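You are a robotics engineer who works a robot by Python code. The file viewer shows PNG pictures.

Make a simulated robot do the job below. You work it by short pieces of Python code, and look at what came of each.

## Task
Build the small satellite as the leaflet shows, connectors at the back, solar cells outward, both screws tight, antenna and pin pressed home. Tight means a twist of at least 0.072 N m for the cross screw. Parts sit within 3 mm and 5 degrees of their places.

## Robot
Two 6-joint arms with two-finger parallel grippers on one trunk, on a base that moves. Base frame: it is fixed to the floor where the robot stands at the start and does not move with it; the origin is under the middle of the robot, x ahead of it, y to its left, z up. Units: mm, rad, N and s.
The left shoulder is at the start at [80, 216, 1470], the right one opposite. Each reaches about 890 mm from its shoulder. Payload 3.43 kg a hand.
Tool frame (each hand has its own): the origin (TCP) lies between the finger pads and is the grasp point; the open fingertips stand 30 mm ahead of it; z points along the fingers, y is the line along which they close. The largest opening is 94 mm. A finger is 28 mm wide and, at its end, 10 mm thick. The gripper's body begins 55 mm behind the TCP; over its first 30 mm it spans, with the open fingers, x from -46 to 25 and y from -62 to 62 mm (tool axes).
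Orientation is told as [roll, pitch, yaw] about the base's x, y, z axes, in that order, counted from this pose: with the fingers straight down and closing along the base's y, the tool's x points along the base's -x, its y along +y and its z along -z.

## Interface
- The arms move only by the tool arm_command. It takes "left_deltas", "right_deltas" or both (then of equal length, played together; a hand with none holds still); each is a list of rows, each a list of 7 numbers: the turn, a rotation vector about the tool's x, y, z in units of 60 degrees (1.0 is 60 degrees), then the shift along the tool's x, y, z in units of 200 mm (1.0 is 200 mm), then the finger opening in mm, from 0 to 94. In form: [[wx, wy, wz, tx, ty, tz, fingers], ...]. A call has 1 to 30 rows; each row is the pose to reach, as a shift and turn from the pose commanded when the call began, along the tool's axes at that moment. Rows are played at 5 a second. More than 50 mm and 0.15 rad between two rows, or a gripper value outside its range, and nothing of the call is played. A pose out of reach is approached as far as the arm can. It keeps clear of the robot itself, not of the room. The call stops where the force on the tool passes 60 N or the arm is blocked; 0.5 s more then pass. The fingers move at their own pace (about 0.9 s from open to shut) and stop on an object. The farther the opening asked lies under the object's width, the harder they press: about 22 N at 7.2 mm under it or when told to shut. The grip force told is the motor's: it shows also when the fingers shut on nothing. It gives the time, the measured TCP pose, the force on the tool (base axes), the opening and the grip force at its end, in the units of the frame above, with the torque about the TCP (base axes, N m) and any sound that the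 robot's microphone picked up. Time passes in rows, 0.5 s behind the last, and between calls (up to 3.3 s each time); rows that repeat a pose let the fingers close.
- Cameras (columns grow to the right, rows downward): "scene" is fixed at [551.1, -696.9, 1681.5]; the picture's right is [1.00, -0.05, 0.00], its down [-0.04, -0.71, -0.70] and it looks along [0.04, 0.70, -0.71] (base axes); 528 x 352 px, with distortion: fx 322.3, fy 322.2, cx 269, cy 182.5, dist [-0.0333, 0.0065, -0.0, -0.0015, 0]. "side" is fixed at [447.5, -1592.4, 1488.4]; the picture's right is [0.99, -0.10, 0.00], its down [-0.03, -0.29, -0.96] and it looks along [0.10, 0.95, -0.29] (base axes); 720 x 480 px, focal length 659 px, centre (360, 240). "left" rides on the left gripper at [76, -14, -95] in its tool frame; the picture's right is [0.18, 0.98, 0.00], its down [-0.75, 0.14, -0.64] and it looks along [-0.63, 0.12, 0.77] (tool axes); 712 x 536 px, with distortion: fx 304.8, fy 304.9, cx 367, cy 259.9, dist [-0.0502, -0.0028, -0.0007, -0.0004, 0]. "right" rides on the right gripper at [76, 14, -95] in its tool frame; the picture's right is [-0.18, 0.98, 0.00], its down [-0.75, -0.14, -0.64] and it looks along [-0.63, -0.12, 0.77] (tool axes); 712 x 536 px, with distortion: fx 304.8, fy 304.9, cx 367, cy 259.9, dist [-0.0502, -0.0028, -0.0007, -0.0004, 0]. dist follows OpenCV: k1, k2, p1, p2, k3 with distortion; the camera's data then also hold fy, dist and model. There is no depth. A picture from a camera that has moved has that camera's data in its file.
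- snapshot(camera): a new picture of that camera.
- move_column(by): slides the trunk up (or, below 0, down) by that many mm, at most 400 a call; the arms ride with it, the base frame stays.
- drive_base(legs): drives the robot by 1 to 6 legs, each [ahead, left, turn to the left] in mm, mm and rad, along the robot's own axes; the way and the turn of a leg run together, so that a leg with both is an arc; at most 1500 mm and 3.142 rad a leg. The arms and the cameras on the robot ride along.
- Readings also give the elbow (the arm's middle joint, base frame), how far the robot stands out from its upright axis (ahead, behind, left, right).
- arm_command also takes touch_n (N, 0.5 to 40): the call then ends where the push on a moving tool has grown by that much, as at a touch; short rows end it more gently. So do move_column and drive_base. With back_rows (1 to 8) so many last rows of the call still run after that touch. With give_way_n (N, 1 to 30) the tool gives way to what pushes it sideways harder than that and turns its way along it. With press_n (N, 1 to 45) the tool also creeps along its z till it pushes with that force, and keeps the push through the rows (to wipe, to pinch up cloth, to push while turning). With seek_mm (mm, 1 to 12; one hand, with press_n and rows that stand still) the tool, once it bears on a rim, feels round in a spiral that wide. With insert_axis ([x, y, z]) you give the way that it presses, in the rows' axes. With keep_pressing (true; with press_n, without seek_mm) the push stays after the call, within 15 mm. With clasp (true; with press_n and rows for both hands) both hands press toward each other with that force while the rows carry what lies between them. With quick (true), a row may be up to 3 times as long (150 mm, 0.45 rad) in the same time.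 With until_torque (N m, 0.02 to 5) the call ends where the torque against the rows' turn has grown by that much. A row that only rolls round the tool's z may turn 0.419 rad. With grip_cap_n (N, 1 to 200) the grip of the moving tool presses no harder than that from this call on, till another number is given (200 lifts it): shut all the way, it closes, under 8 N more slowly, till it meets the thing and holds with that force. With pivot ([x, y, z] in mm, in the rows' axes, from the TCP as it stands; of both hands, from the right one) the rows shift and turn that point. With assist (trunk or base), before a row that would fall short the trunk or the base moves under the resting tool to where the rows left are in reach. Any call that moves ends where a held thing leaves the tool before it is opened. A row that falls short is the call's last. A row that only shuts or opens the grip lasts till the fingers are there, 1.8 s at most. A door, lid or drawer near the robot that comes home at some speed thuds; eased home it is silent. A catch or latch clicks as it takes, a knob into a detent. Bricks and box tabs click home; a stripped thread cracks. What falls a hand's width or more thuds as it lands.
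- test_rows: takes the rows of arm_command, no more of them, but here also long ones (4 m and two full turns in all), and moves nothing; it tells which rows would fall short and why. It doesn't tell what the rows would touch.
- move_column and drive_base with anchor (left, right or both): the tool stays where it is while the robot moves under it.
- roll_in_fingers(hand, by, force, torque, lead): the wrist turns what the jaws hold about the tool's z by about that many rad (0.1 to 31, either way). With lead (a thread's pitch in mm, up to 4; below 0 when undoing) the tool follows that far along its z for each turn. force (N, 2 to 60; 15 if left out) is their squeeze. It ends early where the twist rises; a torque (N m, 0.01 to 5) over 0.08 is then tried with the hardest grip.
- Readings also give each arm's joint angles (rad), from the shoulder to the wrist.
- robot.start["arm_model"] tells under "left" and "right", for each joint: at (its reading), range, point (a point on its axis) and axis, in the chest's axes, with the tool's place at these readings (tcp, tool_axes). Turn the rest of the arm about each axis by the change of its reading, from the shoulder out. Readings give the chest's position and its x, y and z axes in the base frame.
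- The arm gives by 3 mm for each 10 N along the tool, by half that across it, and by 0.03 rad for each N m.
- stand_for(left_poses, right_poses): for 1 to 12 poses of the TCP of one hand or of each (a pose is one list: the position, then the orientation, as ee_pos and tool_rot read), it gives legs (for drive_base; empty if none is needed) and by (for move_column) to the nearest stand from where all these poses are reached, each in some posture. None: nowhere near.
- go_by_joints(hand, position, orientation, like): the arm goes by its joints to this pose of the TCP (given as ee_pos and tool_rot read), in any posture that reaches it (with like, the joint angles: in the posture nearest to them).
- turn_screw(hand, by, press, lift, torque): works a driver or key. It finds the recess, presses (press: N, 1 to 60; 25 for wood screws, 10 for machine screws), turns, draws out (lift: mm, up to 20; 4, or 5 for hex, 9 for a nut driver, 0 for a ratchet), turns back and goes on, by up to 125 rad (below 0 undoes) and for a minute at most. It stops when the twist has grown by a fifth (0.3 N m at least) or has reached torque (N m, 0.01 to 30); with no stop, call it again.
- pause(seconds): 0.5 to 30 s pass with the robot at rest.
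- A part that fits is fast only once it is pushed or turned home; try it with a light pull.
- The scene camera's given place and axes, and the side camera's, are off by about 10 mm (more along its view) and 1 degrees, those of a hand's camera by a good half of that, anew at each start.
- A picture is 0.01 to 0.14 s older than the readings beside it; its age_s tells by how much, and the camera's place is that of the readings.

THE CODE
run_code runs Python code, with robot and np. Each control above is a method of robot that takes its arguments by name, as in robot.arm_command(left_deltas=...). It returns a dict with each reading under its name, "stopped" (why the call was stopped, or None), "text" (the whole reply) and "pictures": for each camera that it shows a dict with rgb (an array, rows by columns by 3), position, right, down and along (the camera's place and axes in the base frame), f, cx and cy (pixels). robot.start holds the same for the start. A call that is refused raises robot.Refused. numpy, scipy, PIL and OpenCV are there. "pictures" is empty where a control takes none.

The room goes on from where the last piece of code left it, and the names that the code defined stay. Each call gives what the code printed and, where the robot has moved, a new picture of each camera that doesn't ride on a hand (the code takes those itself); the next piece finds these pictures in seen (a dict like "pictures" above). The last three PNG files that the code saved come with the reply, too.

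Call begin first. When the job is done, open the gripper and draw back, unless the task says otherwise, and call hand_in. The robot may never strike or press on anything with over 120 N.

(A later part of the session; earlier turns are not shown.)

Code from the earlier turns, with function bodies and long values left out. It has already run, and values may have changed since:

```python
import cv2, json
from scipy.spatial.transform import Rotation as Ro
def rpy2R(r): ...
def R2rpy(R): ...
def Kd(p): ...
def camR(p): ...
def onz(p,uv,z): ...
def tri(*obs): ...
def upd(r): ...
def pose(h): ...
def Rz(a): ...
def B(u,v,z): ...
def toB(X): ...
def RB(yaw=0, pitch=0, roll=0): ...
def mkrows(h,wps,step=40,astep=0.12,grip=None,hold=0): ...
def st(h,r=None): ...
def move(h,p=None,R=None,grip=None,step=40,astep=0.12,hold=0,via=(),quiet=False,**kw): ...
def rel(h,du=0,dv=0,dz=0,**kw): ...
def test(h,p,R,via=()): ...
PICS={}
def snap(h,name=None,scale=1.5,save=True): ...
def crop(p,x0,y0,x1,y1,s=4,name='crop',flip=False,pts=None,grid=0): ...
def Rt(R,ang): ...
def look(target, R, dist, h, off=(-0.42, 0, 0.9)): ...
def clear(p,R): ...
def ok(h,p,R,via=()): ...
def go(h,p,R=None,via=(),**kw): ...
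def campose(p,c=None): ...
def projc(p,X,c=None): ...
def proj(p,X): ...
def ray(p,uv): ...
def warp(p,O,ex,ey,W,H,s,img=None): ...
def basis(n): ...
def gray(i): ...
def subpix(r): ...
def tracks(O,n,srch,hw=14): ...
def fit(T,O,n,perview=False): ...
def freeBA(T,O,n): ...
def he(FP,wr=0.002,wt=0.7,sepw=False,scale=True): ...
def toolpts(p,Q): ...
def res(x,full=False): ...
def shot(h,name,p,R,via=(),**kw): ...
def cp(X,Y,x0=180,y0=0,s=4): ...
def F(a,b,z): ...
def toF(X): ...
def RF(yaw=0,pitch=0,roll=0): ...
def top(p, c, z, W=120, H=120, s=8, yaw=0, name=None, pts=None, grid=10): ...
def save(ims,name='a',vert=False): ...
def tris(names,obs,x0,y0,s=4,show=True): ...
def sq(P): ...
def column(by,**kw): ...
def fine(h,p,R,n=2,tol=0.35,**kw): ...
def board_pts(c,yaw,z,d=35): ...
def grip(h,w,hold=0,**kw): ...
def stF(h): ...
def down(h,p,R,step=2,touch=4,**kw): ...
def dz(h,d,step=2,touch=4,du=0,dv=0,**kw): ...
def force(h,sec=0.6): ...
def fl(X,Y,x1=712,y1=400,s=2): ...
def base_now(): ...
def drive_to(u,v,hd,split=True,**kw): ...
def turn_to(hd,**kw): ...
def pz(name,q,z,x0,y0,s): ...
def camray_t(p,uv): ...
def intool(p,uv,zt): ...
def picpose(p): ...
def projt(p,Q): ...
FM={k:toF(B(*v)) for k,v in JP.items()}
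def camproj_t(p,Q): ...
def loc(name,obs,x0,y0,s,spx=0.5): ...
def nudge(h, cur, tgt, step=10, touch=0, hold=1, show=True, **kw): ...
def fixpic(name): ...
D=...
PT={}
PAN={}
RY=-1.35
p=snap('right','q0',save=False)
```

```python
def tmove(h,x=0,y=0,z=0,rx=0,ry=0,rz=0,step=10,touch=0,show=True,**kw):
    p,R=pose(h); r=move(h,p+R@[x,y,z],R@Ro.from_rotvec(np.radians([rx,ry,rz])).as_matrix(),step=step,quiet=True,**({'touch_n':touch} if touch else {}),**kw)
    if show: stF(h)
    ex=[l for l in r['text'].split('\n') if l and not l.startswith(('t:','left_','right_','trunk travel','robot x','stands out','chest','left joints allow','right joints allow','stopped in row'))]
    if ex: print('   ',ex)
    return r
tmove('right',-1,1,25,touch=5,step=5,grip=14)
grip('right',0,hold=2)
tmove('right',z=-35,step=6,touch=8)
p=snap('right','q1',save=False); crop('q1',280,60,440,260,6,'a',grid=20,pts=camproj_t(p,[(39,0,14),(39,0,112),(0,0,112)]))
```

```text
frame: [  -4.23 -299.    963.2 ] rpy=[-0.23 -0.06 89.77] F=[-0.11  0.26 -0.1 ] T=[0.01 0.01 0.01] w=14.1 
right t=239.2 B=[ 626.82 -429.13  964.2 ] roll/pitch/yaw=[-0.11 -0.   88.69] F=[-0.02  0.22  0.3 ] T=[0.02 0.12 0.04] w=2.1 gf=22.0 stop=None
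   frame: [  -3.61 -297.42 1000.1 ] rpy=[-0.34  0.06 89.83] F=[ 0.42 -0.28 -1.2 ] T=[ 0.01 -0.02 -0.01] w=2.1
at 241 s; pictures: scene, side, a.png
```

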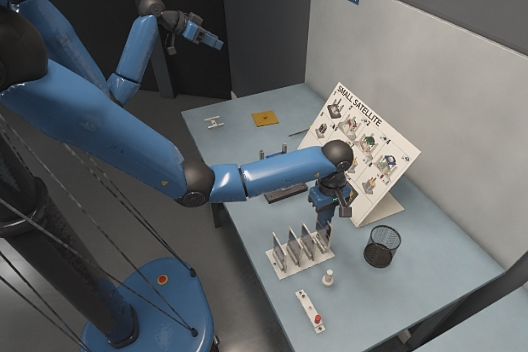

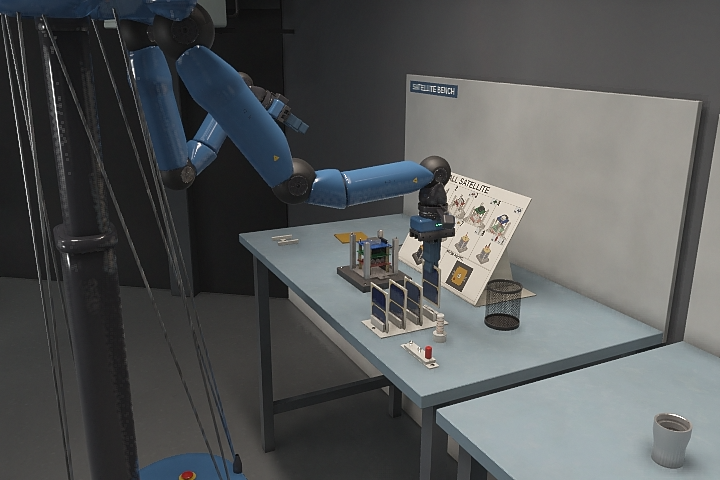

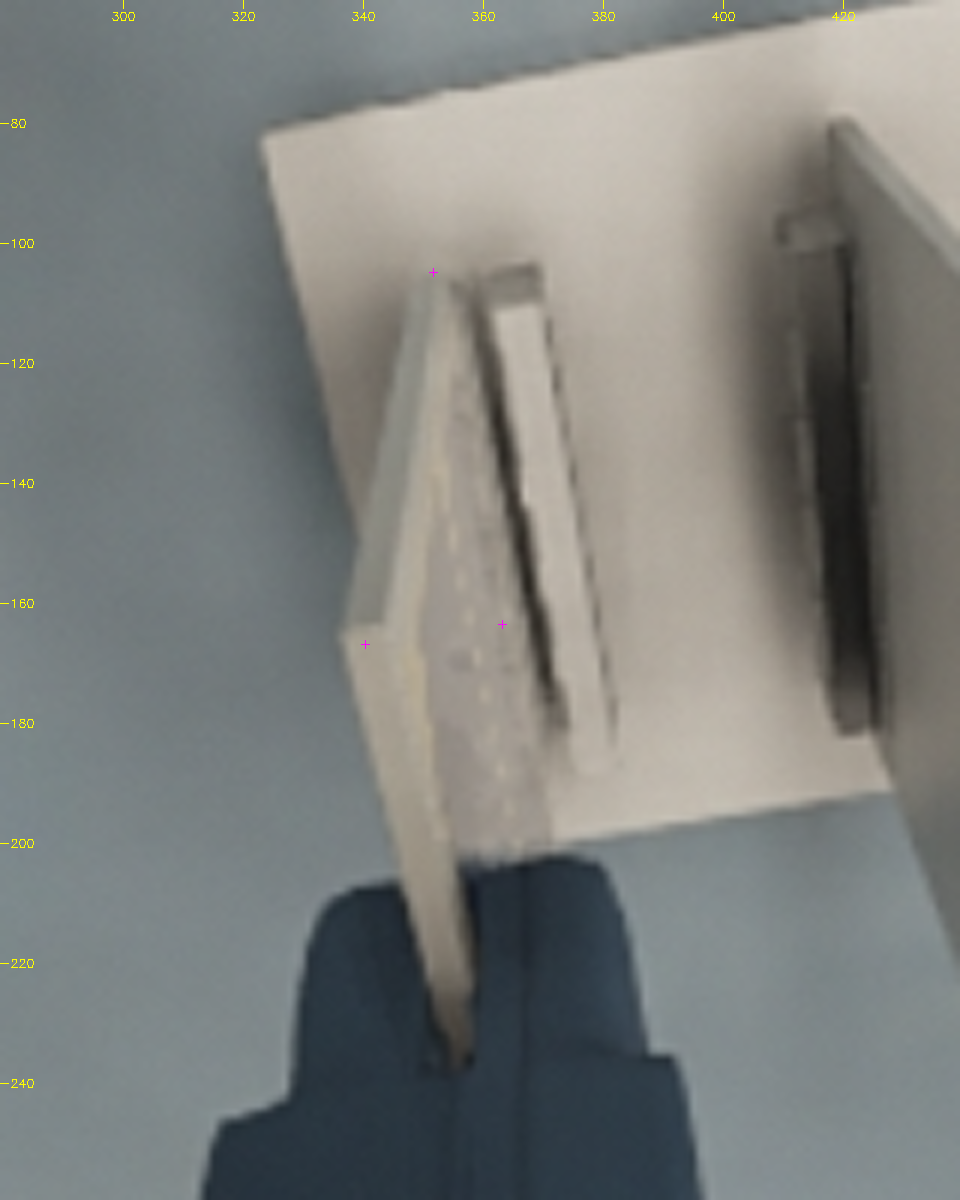

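```python
go('right',B(660,-420,1085),RB(85,0),step=20)
go('right',B(660,-290,1105),RB(10,0),step=25)
shot('right','q2',F(0,44.85,1094),RF(0,0),step=25)
crop('q2',200,0,440,220,6,'a',grid=20)
```

```text
right t=242.4 B=[ 659.16 -420.15 1085.  ] roll/pitch/yaw=[ 0.   -0.   84.97] F=[ 0.11 -0.26 -1.2 ] T=[-0.03 -0.04  0.  ] w=2.1 gf=21.8 stop=None
    ["right joints allow a turn about the tool's z of: [4.538, -1.222]"]
right t=245.2 B=[ 662.16 -291.32 1105.8 ] roll/pitch/yaw=[ 0.06 -0.   10.26] F=[-0.35  0.47 -0.7 ] T=[-0.02  0.03 -0.03] w=2.1 gf=22.3 stop=None
    ["right joints allow a turn about the tool's z of: [2.967, -2.793]"]
right t=248.3 B=[ 638.49  -85.36 1090.9 ] roll/pitch/yaw=[-0.06 -0.06 -1.72] F=[ 0.54 -0.01  0.5 ] T=[-0.02 -0.02  0.04] w=2.1 gf=22.0 stop=None
at 248 s; pictures: scene, side, a.png
```

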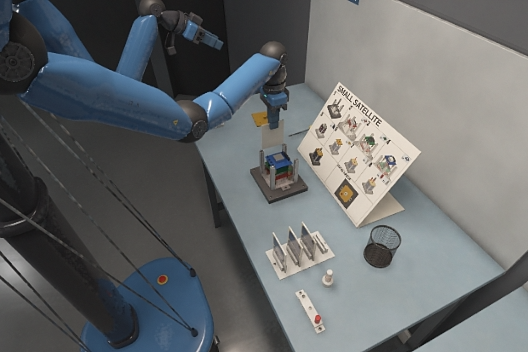

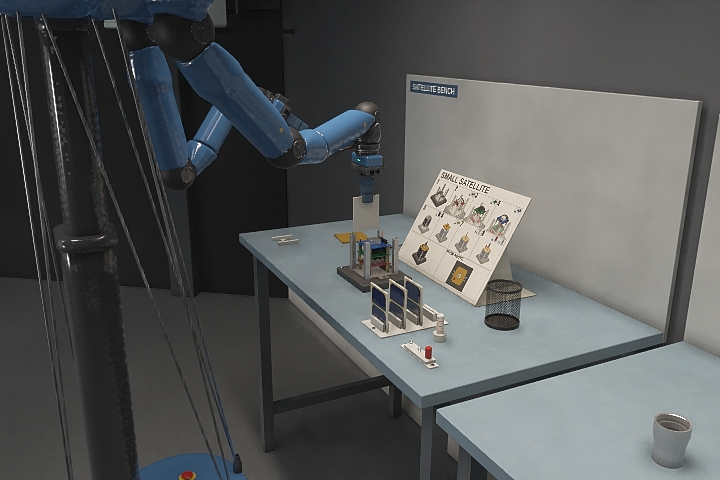

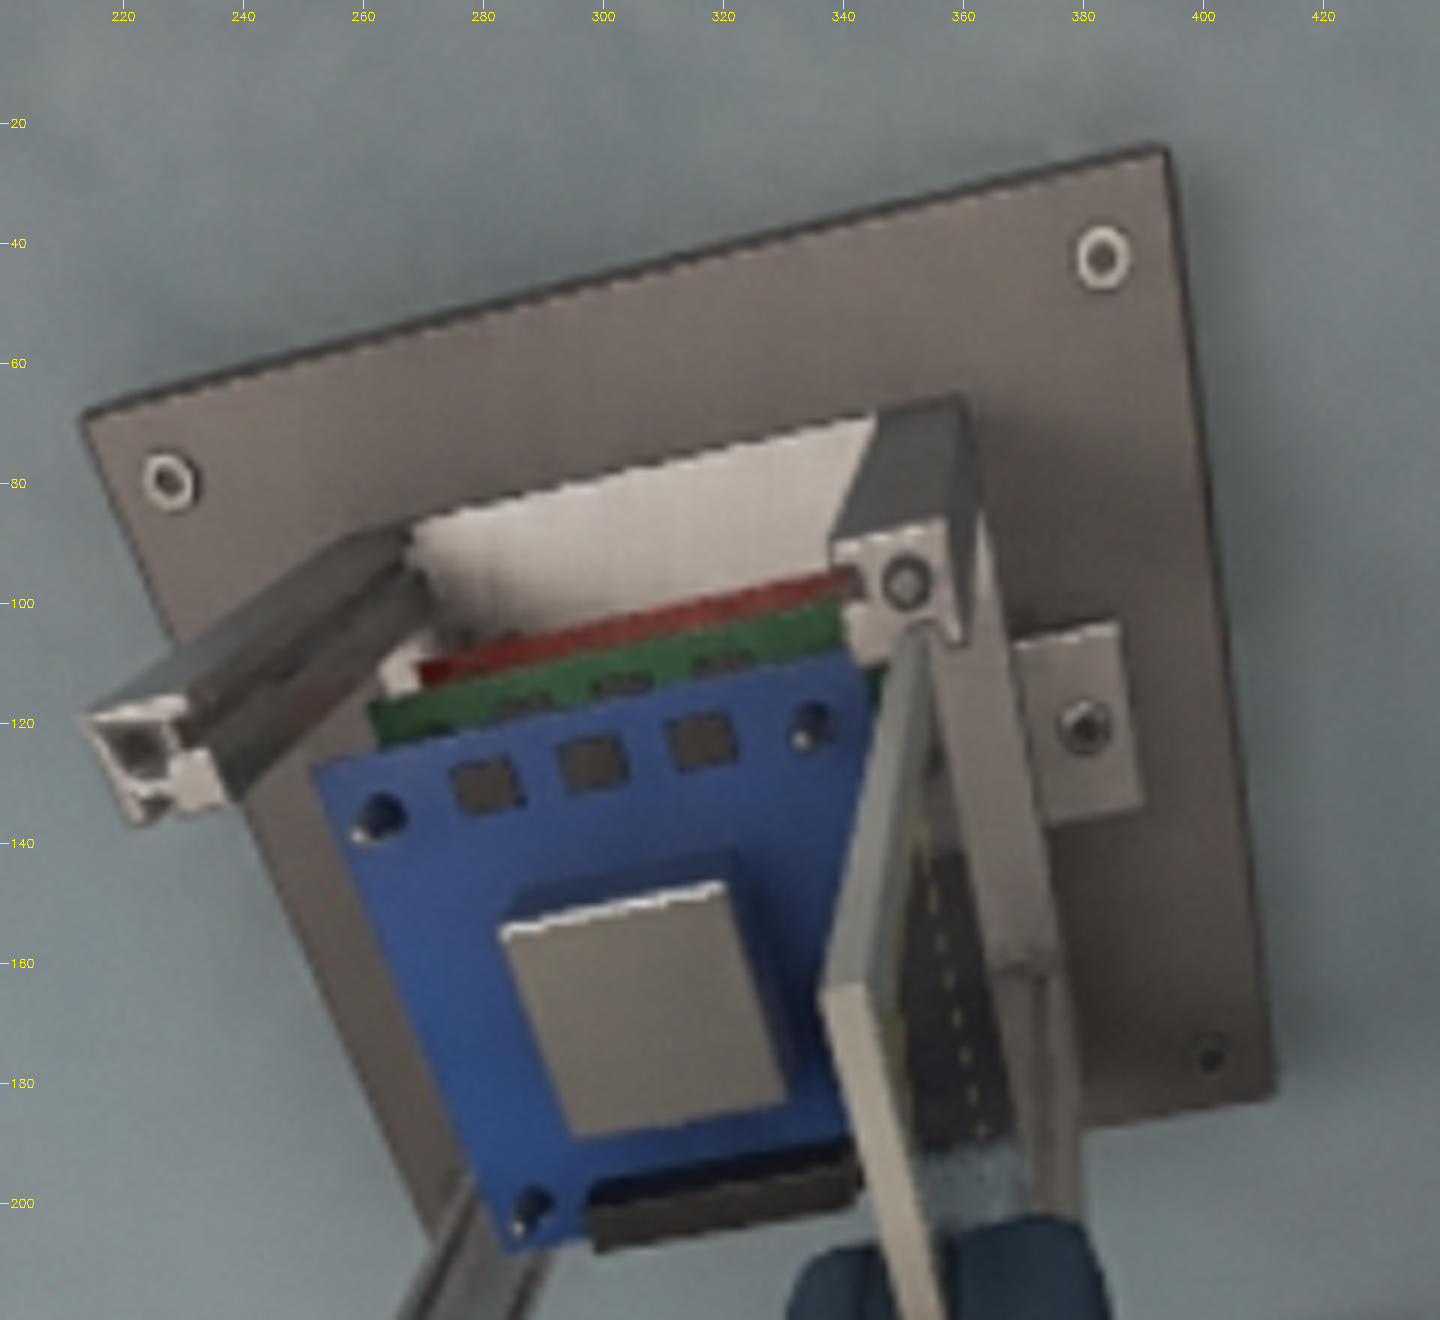

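```python
t,R=loc('q2',{'oFR':(80,715),'oFL':(945,518),'tabL':(1085,727),'sFL':(1103,258),'sFR':(170,482),'sBL':(1211,1058),'pFL':(906,585),'tipFR':(364,833),'tipFL':(803,740),'tipBR':(521,1227)},200,0,6)
print(intool('q2',cp(842,987,200,0,6),14.2), intool('q1',cp(437,272,280,60,6),112.2))
crop('q2',330,80,375,125,20,'a',grid=5,pts=np.r_[camproj_t(PICS['q2'],[(40,1.5,112.2),(40,-1.5,112.2)]),camproj_t(PICS['q2'],(np.array([F(a,b,972.5) for a in(-39.5,-36.5) for b in(43,46.7)])-t)@R)])
```

```text
loc [  -0.83   43.71 1090.42] rpy [ 0.06 -0.11 -0.52] reading [  -0.47   44.14 1090.9 ] [   0.85   44.3  1092.42] res px 0.68
[40.    0.05 14.2 ] [ 38.85   0.38 112.2 ]
at 248 s; pictures: a.png
```

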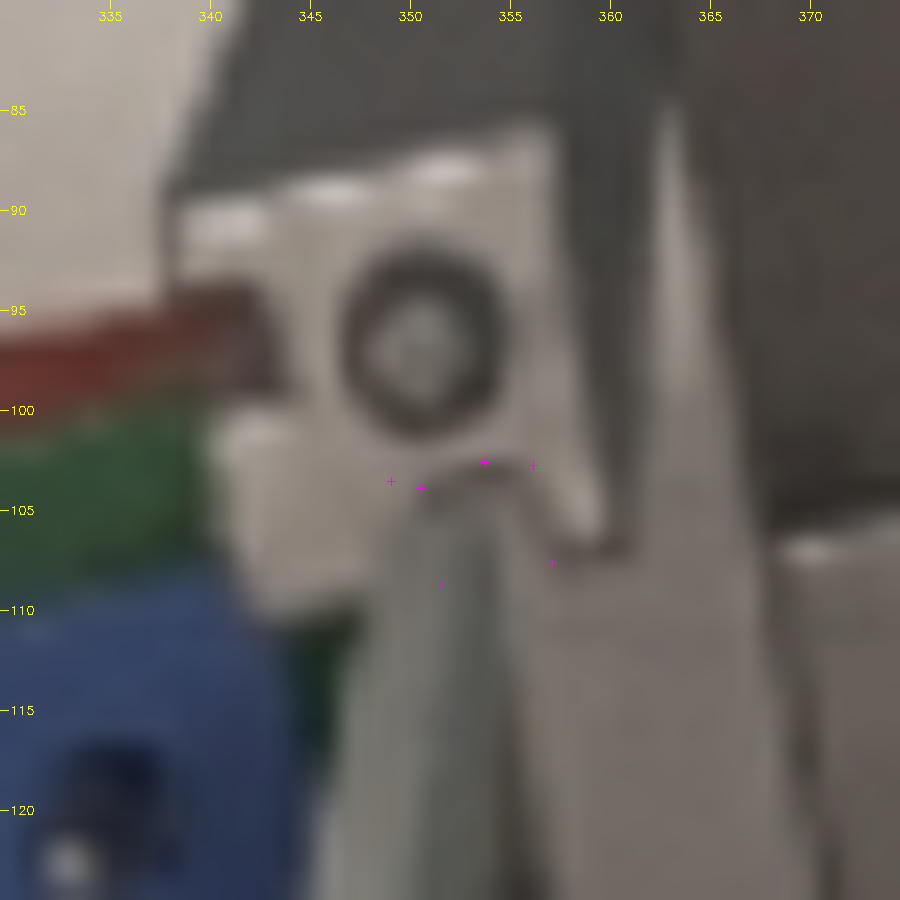

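```python
nudge('right',(t,R),(F(0.5,44.7,1088),RF(0,0)),step=2)
p=snap('right','q3',save=False); crop('q3',200,0,440,220,6,'a',grid=20)
r=tmove('right',z=14,step=0.8,touch=3)
p=snap('right','q4',save=False); crop('q4',320,70,400,210,8,'b',grid=10)
```

```text
frame: [   0.34   46.51 1088.3 ] rpy=[ 0.11 -0.    0.1 ] F=[ 0.15  0.37 -1.  ] T=[-0.01 -0.02 -0.02] w=2.1 
right t=251.7 B=[ 640.72  -82.05 1083.8 ] roll/pitch/yaw=[ 0.11 -0.11 -1.15] F=[-0.19 -0.46  1.2 ] T=[-0.03  0.07  0.  ] w=2.1 gf=21.7 stop=stopped in row 12 (right hand): the force on the tool changed by as much as was asked; the commanded pose now lies on the row's line, as far along as the tool got
   frame: [   1.68   47.49 1083.8 ] rpy=[ 0.11 -0.11  0.1 ] F=[-0.19 -0.46  1.2 ] T=[-0.03  0.07  0.  ] w=2.1 STOP
at 252 s; pictures: scene, side, a.png, b.png
```

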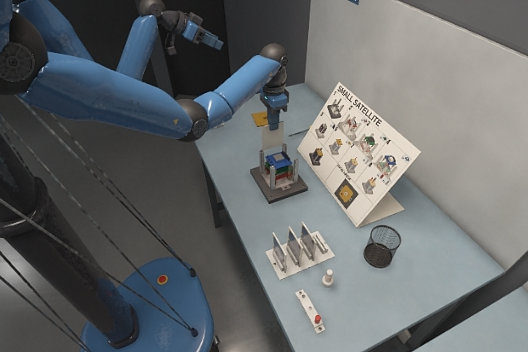

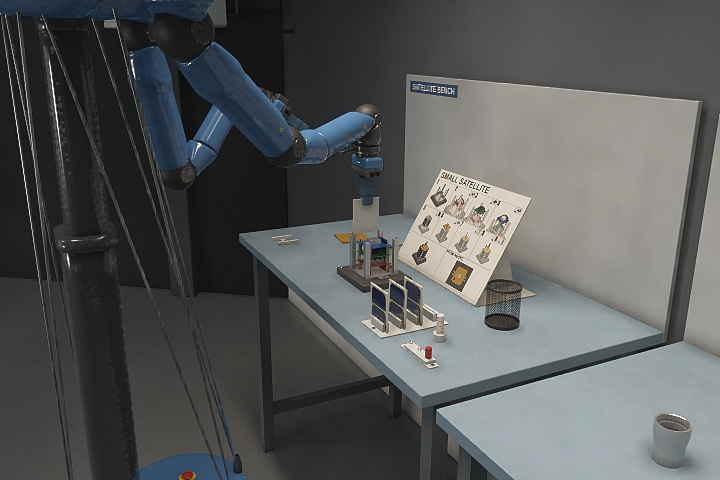

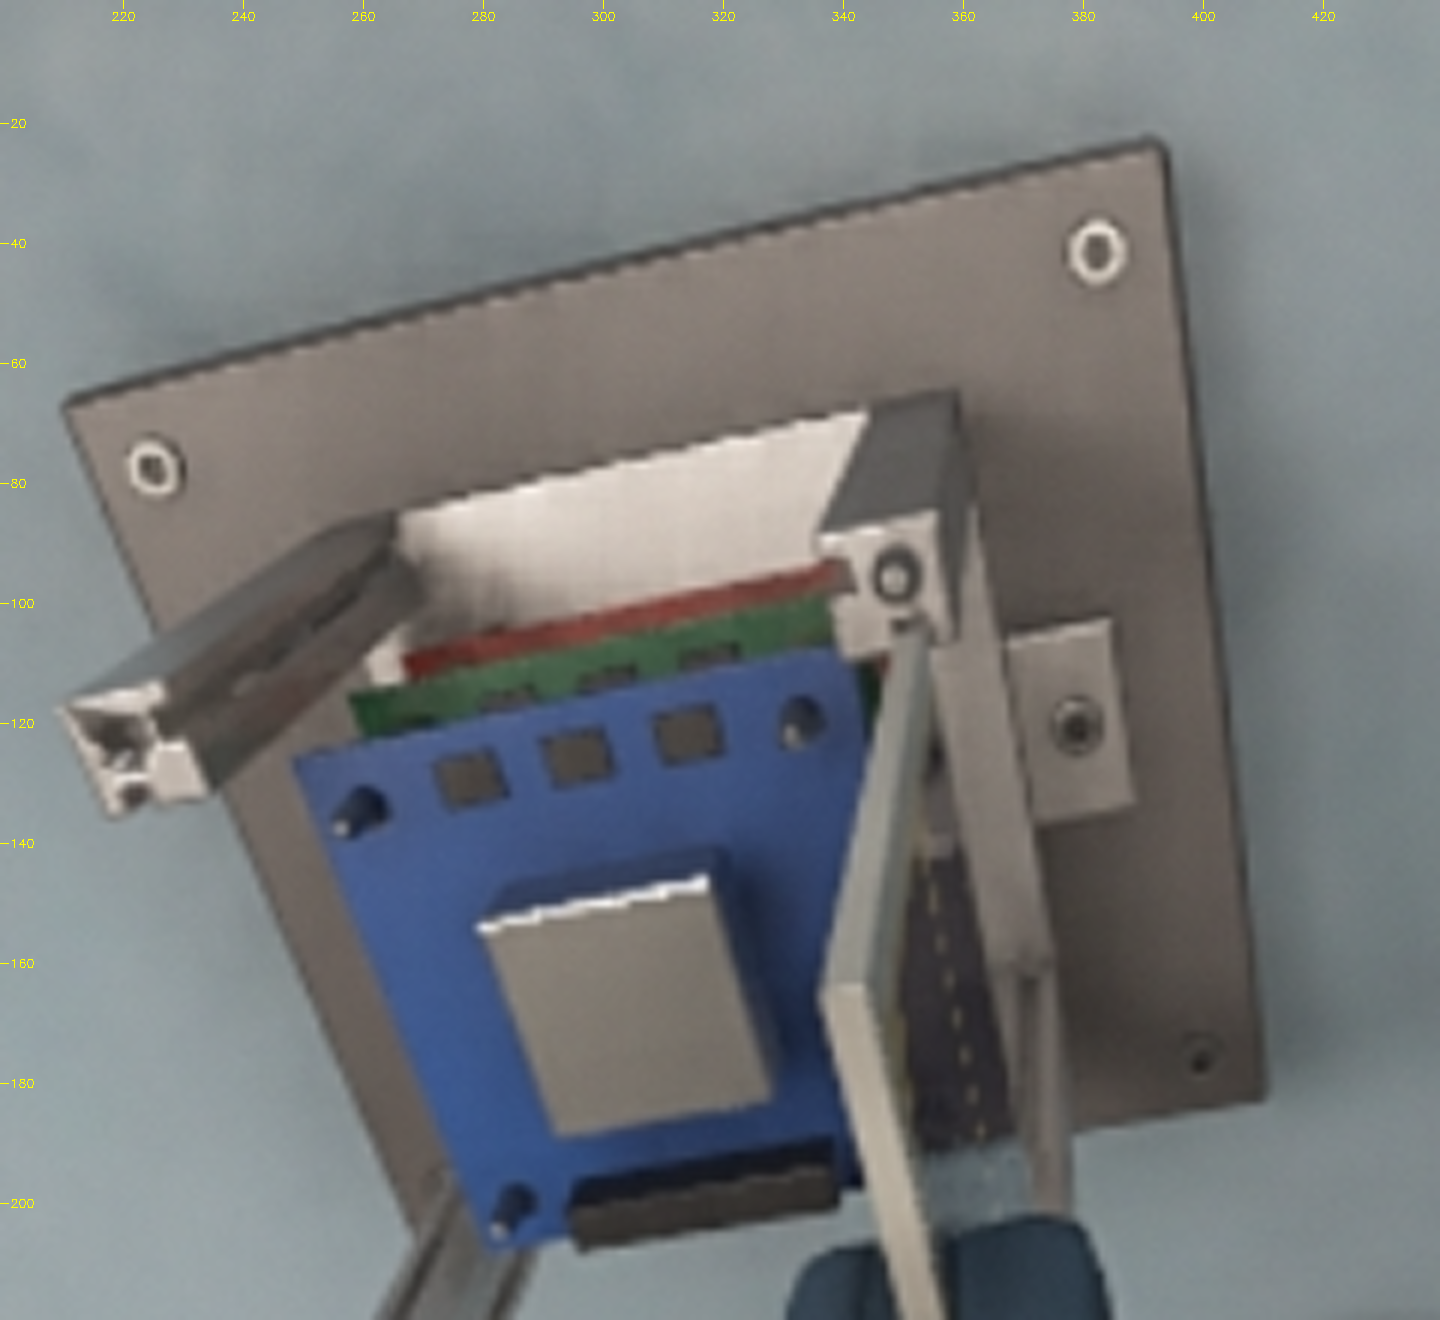

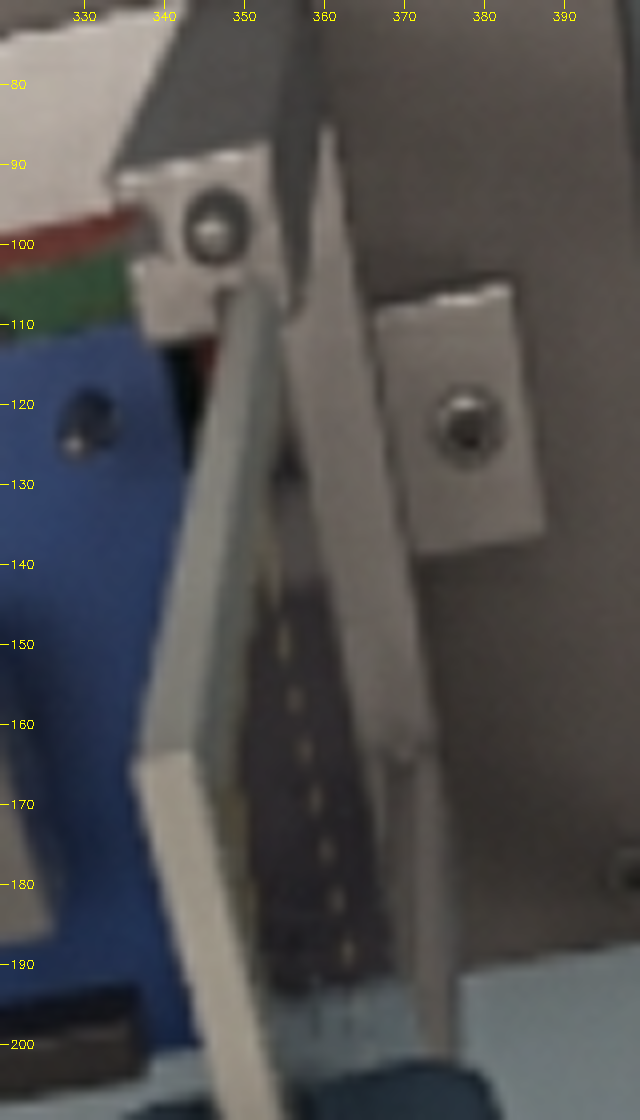

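```python
REF={}
def setref(name,obs,x0,y0,s):
    t,R=loc(name,obs,x0,y0,s)
    REF[name]=dict(t=t,R=R,X=np.array([F(*(FM[k] if isinstance(k,str) else k)) for k in obs]),uv=np.array([cp(*q,x0,y0,s) for q in obs.values()]),keys=list(obs))
def track(ref,name,hw=7,srch=7,thr=0.7,show=True):
    r=REF[ref]; p0=PICS[ref]; p=PICS[name]; t1,R1=picpose(p); tg=(t1+p['tcp'])/2
    g0=gray(p0['rgb']); g1=gray(p['rgb']); obs={}; U=3
    for X,uv,k in zip(r['X'],r['uv'],r['keys']):
        Q=np.array([X,X+B(5,0,0),X+B(0,5,0)])
        a=camproj_t(p0,(Q-r['t'])@r['R']); b=camproj_t(p,(Q-tg)@R1)
        A=np.linalg.solve(b[1:]-b[0],a[1:]-a[0])
        c=b[0]+(uv-a[0])@np.linalg.inv(A)
        if not(hw+srch<c[0]<712-hw-srch and hw<c[1]<536-hw-srch): continue
        gx,gy=np.meshgrid(np.arange(-hw*U,hw*U+1)/U,np.arange(-hw*U,hw*U+1)/U); d=np.dstack([gx,gy])@A
        T_=cv2.remap(g0,(uv[0]+d[...,0]).astype(np.float32),(uv[1]+d[...,1]).astype(np.float32),cv2.INTER_CUBIC)
        n=(hw+srch)*U; gx,gy=np.meshgrid(np.arange(-n,n+1)/U,np.arange(-n,n+1)/U)
        I_=cv2.remap(g1,(c[0]+gx).astype(np.float32),(c[1]+gy).astype(np.float32),cv2.INTER_CUBIC)
        q,mv=subpix(cv2.matchTemplate(I_,T_,cv2.TM_CCOEFF_NORMED))
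        if q is not None and mv>thr: obs[k]=tuple(c+q/U-srch)
    if len(obs)<3: raise RuntimeError('few features %s'%list(obs))
    if show: print(len(obs),end=' ')
    return loc(name,obs,0,0,1)
setref('q2',{'oFR':(80,715),'oFL':(945,518),'tabL':(1085,727),'sFL':(1103,258),'sFR':(170,482),'sBL':(1211,1058),'pFL':(906,585),'tipFR':(364,833),'tipFL':(803,740),'tipBR':(521,1227)},200,0,6)
track('q2','q3'); track('q2','q4')
def servo(h,ref,tp,tR,n=5,tol=0.3,gain=0.8,name='sv'):
    for i in range(n):
        snap(h,name,save=False); t,R=track(ref,name)
        e=tp-t; ea=np.degrees(np.linalg.norm(Ro.from_matrix(R.T@tR).as_rotvec()))
        if np.linalg.norm(e[:2])<tol and abs(e[2])<1.0 and ea<0.25: break
        if i==n-1: break
        g=gain if np.linalg.norm(e)<3 else 1
        nudge(h,(t,R),(t+g*e,R@Ro.from_rotvec(g*Ro.from_matrix(R.T@tR).as_rotvec()).as_matrix()),step=3,hold=1,show=False)
    return t,R
tmove('right',z=-2.5,step=1.5)
t,R=servo('right','q2',F(0.5,44.7,1086),RF(0,0),n=6)
crop('sv',330,80,375,125,20,'a',grid=5)
```

```text
loc [  -0.83   43.71 1090.42] rpy [ 0.06 -0.11 -0.52] reading [  -0.47   44.14 1090.9 ] [   0.85   44.3  1092.42] res px 0.68
10 loc [   0.46   44.6  1087.89] rpy [ 0.14 -0.12  0.01] reading [   0.34   46.51 1088.3 ] [   1.9    45.29 1088.69] res px 0.69
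10 loc [   0.38   45.92 1083.4 ] rpy [ 0.13 -0.32  0.04] reading [   1.68   47.49 1083.8 ] [   1.06   48.26 1083.22] res px 0.74
   frame: [   1.04   46.67 1086.9 ] rpy=[ 0.11 -0.    0.1 ] F=[ 0.91  0.38 -1.1 ] T=[-0.03 -0.01  0.  ] w=2.1 
10 loc [   0.58   46.06 1085.43] rpy [ 0.13 -0.15  0.01] reading [   1.04   46.67 1086.9 ] [   1.8    48.25 1086.54] res px 0.8
10 loc [   0.37   44.95 1086.88] rpy [ 0.17 -0.05 -0.01] reading [   1.51   45.95 1087.7 ] [   0.69   45.61 1087.82] res px 0.68
at 253 s; pictures: scene, side, a.png
```

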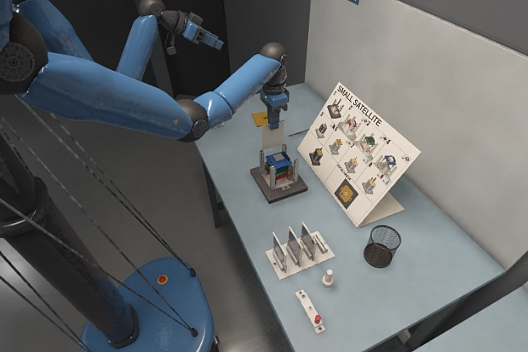

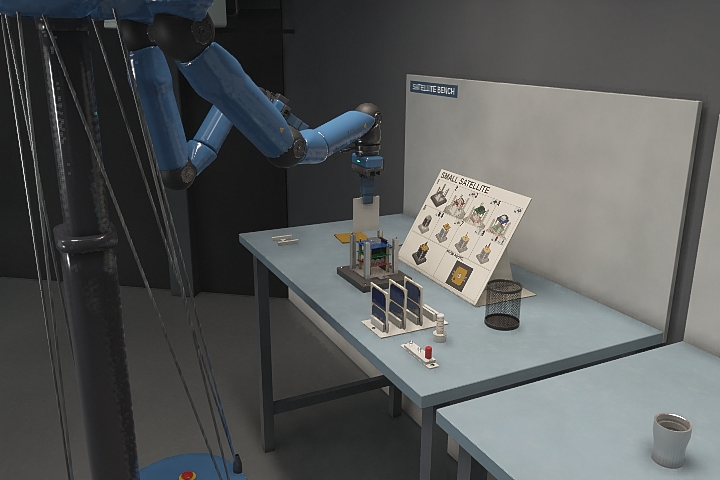

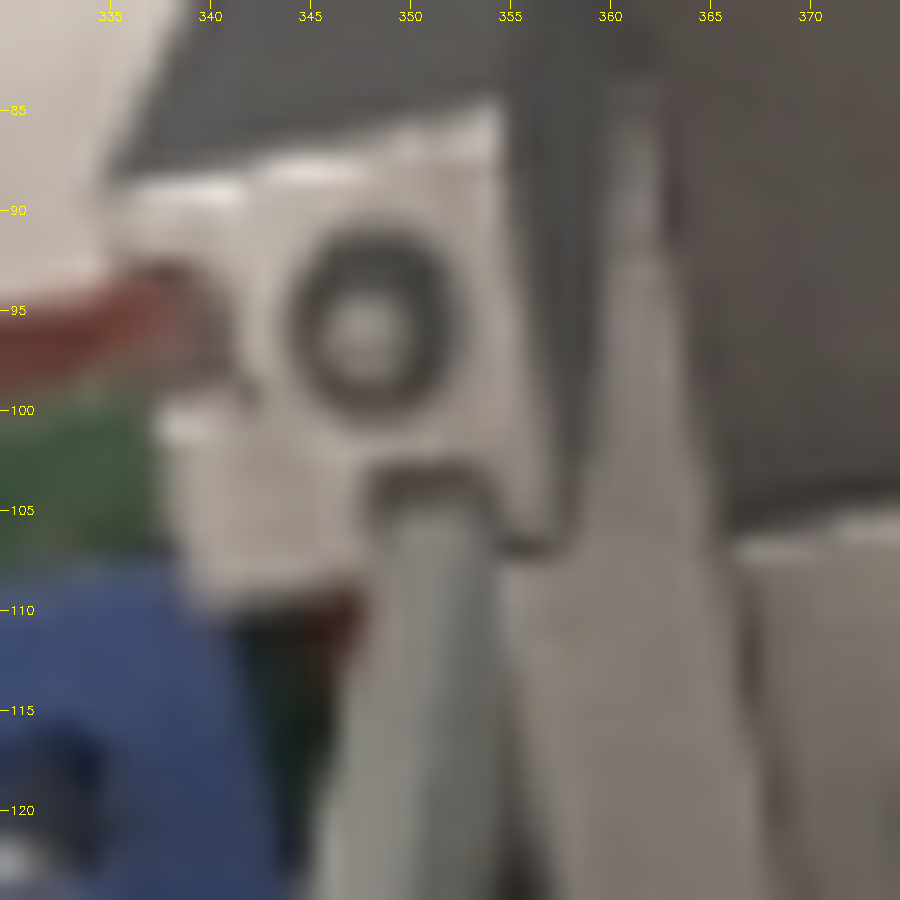

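```python
def creep(h,ref,xy,tR,z_from,z_to,zt,dzs=1.0,touch=3,name='sv',nmax=12,off=(0,0)):
    # keep the point zt below the TCP over frame place xy while going down
    for i in range(nmax):
        snap(h,name,save=False); t,R=track(ref,name)
        tip=toF(t+R@[off[0],off[1],zt]); e=np.array(xy)-tip[:2]
        print('    tip',tip,'err',e)
        if t[2]<z_to: return True
        big=np.linalg.norm(e)>0.45
        d=F(e[0]*0.8,e[1]*0.8,0)-F(0,0,0)+[0,0,-(0.25 if big else dzs)]
        p,Rr=pose(h); dR=Ro.from_rotvec(0.5*Ro.from_matrix(R.T@tR).as_rotvec()).as_matrix()
        d=d-(Rr@dR-Rr)@[0,0,zt]
        r=move(h,p+d,Rr@dR,step=1.5,quiet=True,hold=1)
        f=toB(r[h+'_ft_force'])
        if f[2]>touch: print('contact',f); snap(h,name,save=False); track(ref,name); return False
    return None
res_=creep('right','q2',(0,44.6),RF(0,0),1087,1079,111,off=(0.3,0)); print(res_)
crop('sv',330,80,375,125,20,'a',grid=5)
```

```text
10 loc [   0.38   44.95 1086.87] rpy [ 0.16 -0.06 -0.01] reading [   1.51   45.95 1087.7 ] [   0.69   45.61 1087.82] res px 0.67
    tip [ -0.03  45.27 975.87] err [ 0.03 -0.67]
10 loc [   0.16   43.96 1086.73] rpy [ 0.15 -0.08  0.03] reading [   0.49   46.35 1088.3 ] [   1.16   45.75 1087.47] res px 0.75
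    tip [ -0.3   44.25 975.73] err [0.3  0.35]
10 loc [  -0.16   44.75 1086.95] rpy [-0.08  0.38 -0.01] reading [   0.5    46.66 1088.  ] [   0.41   46.87 1087.36] res px 0.79
    tip [  0.28  44.58 975.95] err [-0.28  0.02]
10 loc [  -0.07   44.64 1086.48] rpy [-0.1   0.36 -0.02] reading [   1.81   45.62 1085.9 ] [   1.23   46.74 1086.35] res px 0.85
    tip [  0.34  44.45 975.48] err [-0.34  0.15]
10 loc [   0.3    43.83 1084.66] rpy [-0.35 -0.4  -0.04] reading [   1.3    44.85 1084.3 ] [   0.97   45.09 1084.4 ] res px 0.71
    tip [ -0.77  43.15 973.67] err [0.77 1.45]
10 loc [   0.24   45.3  1085.14] rpy [ 0.09 -0.18 -0.03] reading [   0.85   45.35 1084.6 ] [   0.52   46.04 1085.28] res px 0.7
    tip [ -0.41  45.47 974.14] err [ 0.41 -0.87]
10 loc [   0.38   45.14 1084.7 ] rpy [ 0.12 -0.19 -0.02] reading [   0.21   46.45 1084.8 ] [   1.4    44.78 1083.91] res px 0.72
    tip [ -0.28  45.37 973.7 ] err [ 0.28 -0.77]
10 loc [   0.47   44.71 1084.94] rpy [-0.05  0.16 -0.02] reading [   2.16   46.24 1084.9 ] [   1.51   46.46 1085.  ] res px 0.93
    tip [  0.47  44.61 973.93] err [-0.47 -0.01]
10 loc [   0.28   44.03 1084.5 ] rpy [-0.08  0.29 -0.02] reading [   1.05   44.2  1085.  ] [   0.85   45.39 1085.72] res px 0.74
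    tip [  0.53  43.88 973.5 ] err [-0.53  0.72]
10 loc [   0.12   44.72 1083.96] rpy [-0.02 -0.15  0.36] reading [   1.77   46.06 1083.9 ] [   1.24   46.33 1084.44] res px 0.66
    tip [ -0.47  44.68 972.96] err [ 0.47 -0.08]
10 loc [   0.56   44.97 1083.87] rpy [-0.03 -0.14  0.34] reading [   2.23   46.42 1083.9 ] [   1.76   46.55 1084.44] res px 0.72
    tip [ -0.01  44.91 972.87] err [ 0.01 -0.31]
10 loc [   0.53   44.27 1082.47] rpy [-0.06 -0.1  -0.15] reading [   2.18   46.01 1082.6 ] [   1.09   45.54 1082.78] res px 0.86
    tip [  0.04  44.16 971.47] err [-0.04  0.44]
None
at 260 s; pictures: scene, side, a.png
```

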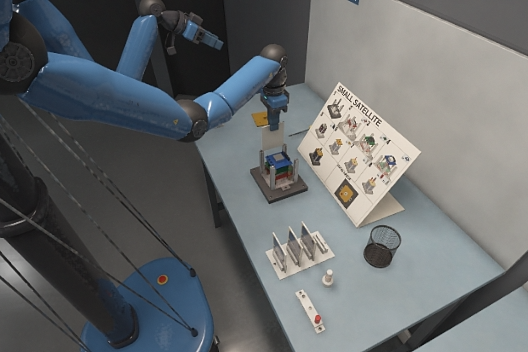

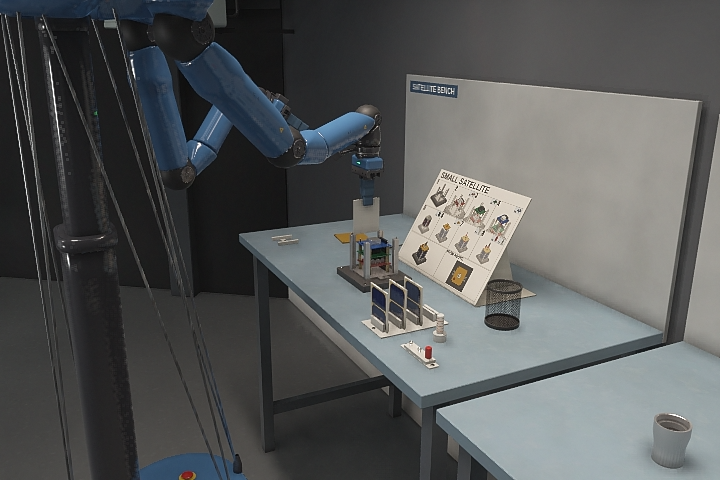

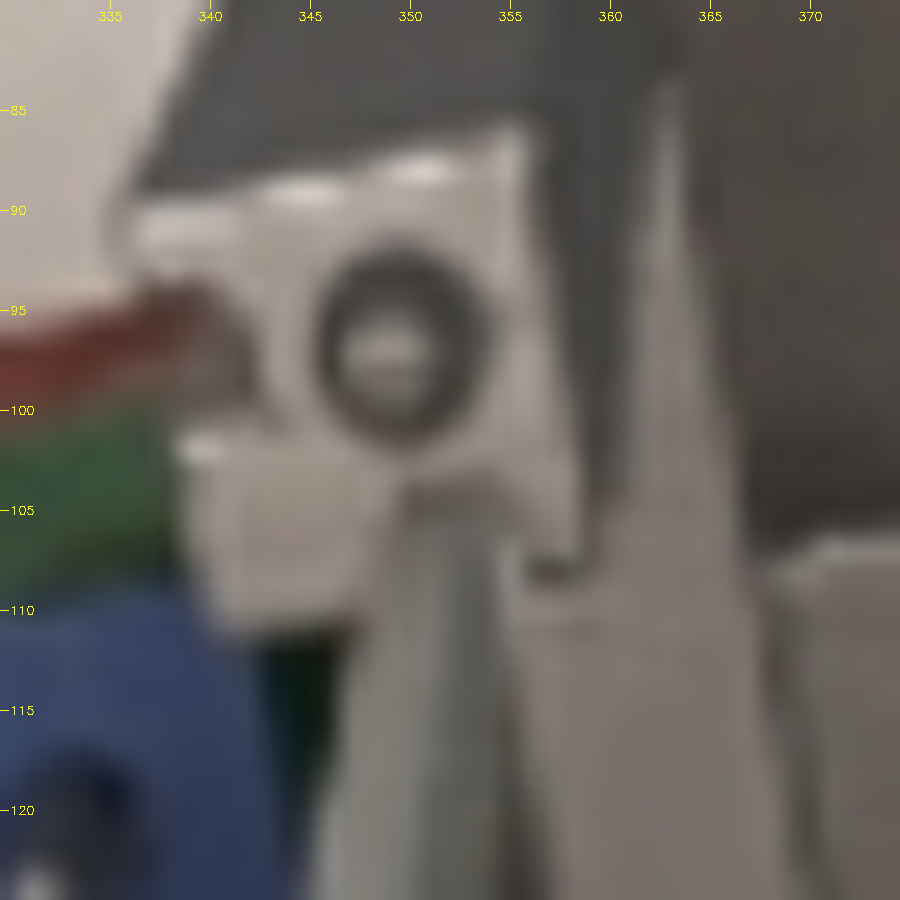

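```python
r=tmove('right',z=15,step=1,touch=4)
snap('right','sv',save=False); t,R=track('q2','sv')
crop('sv',300,70,420,230,7,'a',grid=10)
```

```text
frame: [   1.91   45.05 1067.9 ] rpy=[-0.06  0.34 -0.18] F=[1.35 1.18 0.5 ] T=[ 0.09 -0.12  0.02] w=2.1 
10 loc [   0.57   44.32 1067.43] rpy [ 0.04  0.04 -0.18] reading [   1.91   45.05 1067.9 ] [   1.77   45.71 1068.51] res px 0.85
at 264 s; pictures: scene, side, a.png
```

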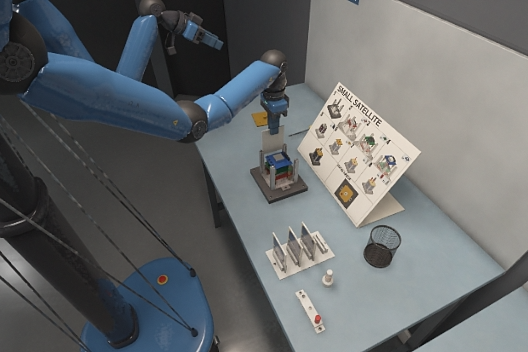

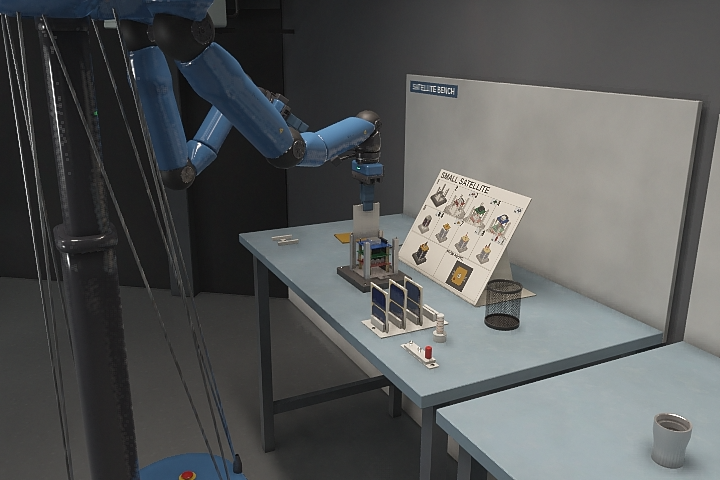

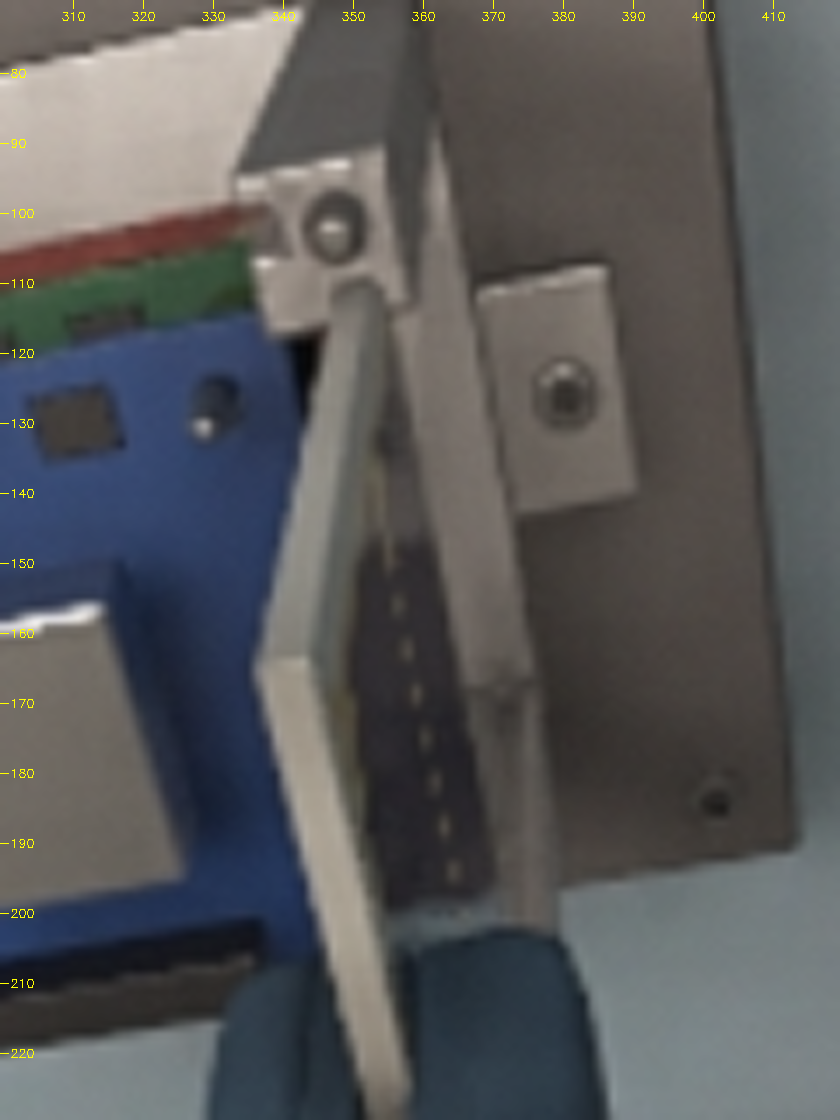

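```python
nudge('right',(t,R),(F(0.4,44.6,1000),RF(0,0)),step=3,touch=7,hold=0)
snap('right','sv',save=False); t,R=track('q2','sv',thr=0.6)
crop('sv',160,40,480,280,4,'a',grid=20)
```

```text
frame: [   1.49   46.71 1000.1 ] rpy=[-0.06  0.17  0.28] F=[2.21 0.39 0.2 ] T=[-0.02 -0.03  0.02] w=2.1 
9 loc [  0.88  44.51 999.42] rpy [0.05 0.02 0.1 ] reading [   1.49   46.71 1000.1 ] [  2.27  46.49 999.55] res px 2.49
at 269 s; pictures: scene, side, a.png
```

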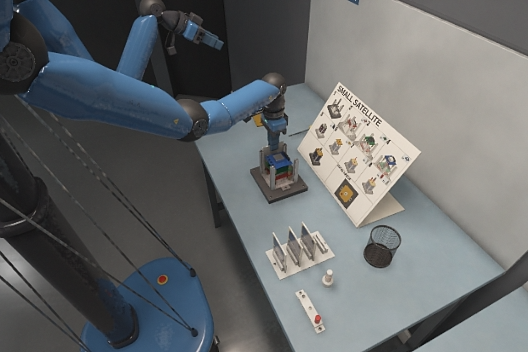

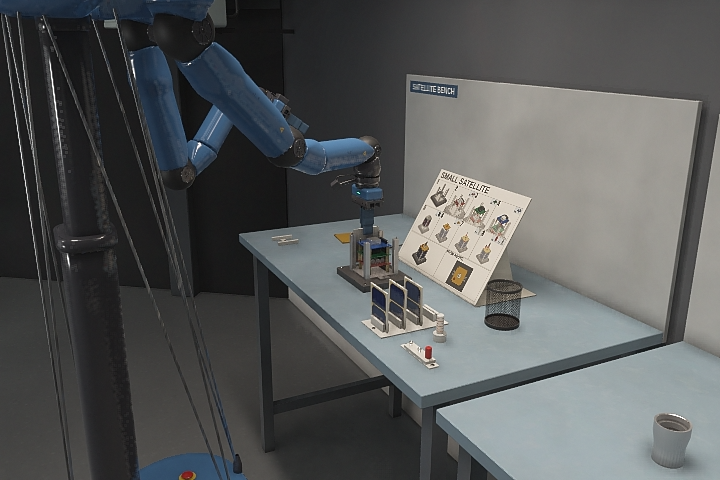

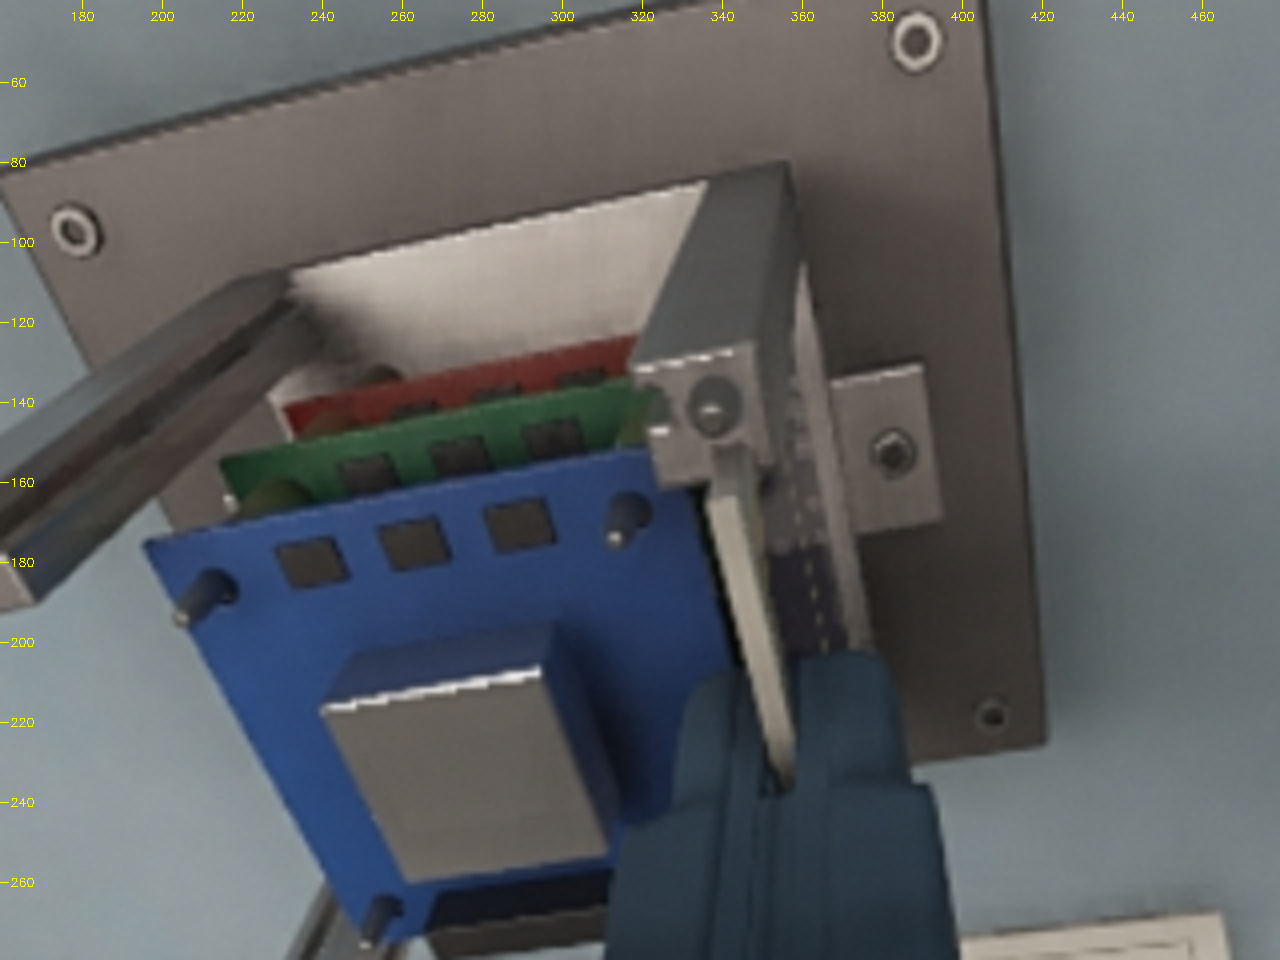

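```python
r=tmove('right',z=16,step=1.2,touch=5)
grip('right',10)
tmove('right',z=-45,step=10)
snap('right','sv',save=False); t,R=track('q2','sv',thr=0.6)
crop('sv',160,40,480,280,4,'a',grid=20,pts=camproj_t(PICS['sv'],(np.array([F(a,44.85,972) for a in(-39,39)])-t)@R))
```

```text
right t=272.2 B=[640.67 -83.22 985.5 ] roll/pitch/yaw=[ 0.06  0.17 -0.97] F=[ 1.85  1.62 -0.6 ] T=[ 0.06 -0.   -0.03] w=2.1 gf=21.6 stop=stopped in row 14 (right hand): the force on the tool changed by as much as was asked; the commanded pose now lies on the row's line, as far along as the tool got
   frame: [  1.66  46.32 985.5 ] rpy=[0.06 0.17 0.28] F=[ 1.85  1.62 -0.6 ] T=[ 0.06 -0.   -0.03] w=2.1 STOP
right t=272.9 B=[639.   -84.38 986.7 ] roll/pitch/yaw=[ 0.06  0.11 -1.09] F=[0.95 0.47 0.9 ] T=[0.04 0.   0.  ] w=10.1 gf=0.1 stop=None
   frame: [   0.98   46.8  1032.2 ] rpy=[0.06 0.17 0.28] F=[ 0.18  1.22 -0.6 ] T=[0.   0.01 0.03] w=10.1 
10 loc [  -0.42   45.01 1032.13] rpy [0.11 0.08 0.24] reading [   0.98   46.8  1032.2 ] [   0.11   46.36 1032.83] res px 1.73
at 274 s; pictures: scene, side, a.png
```

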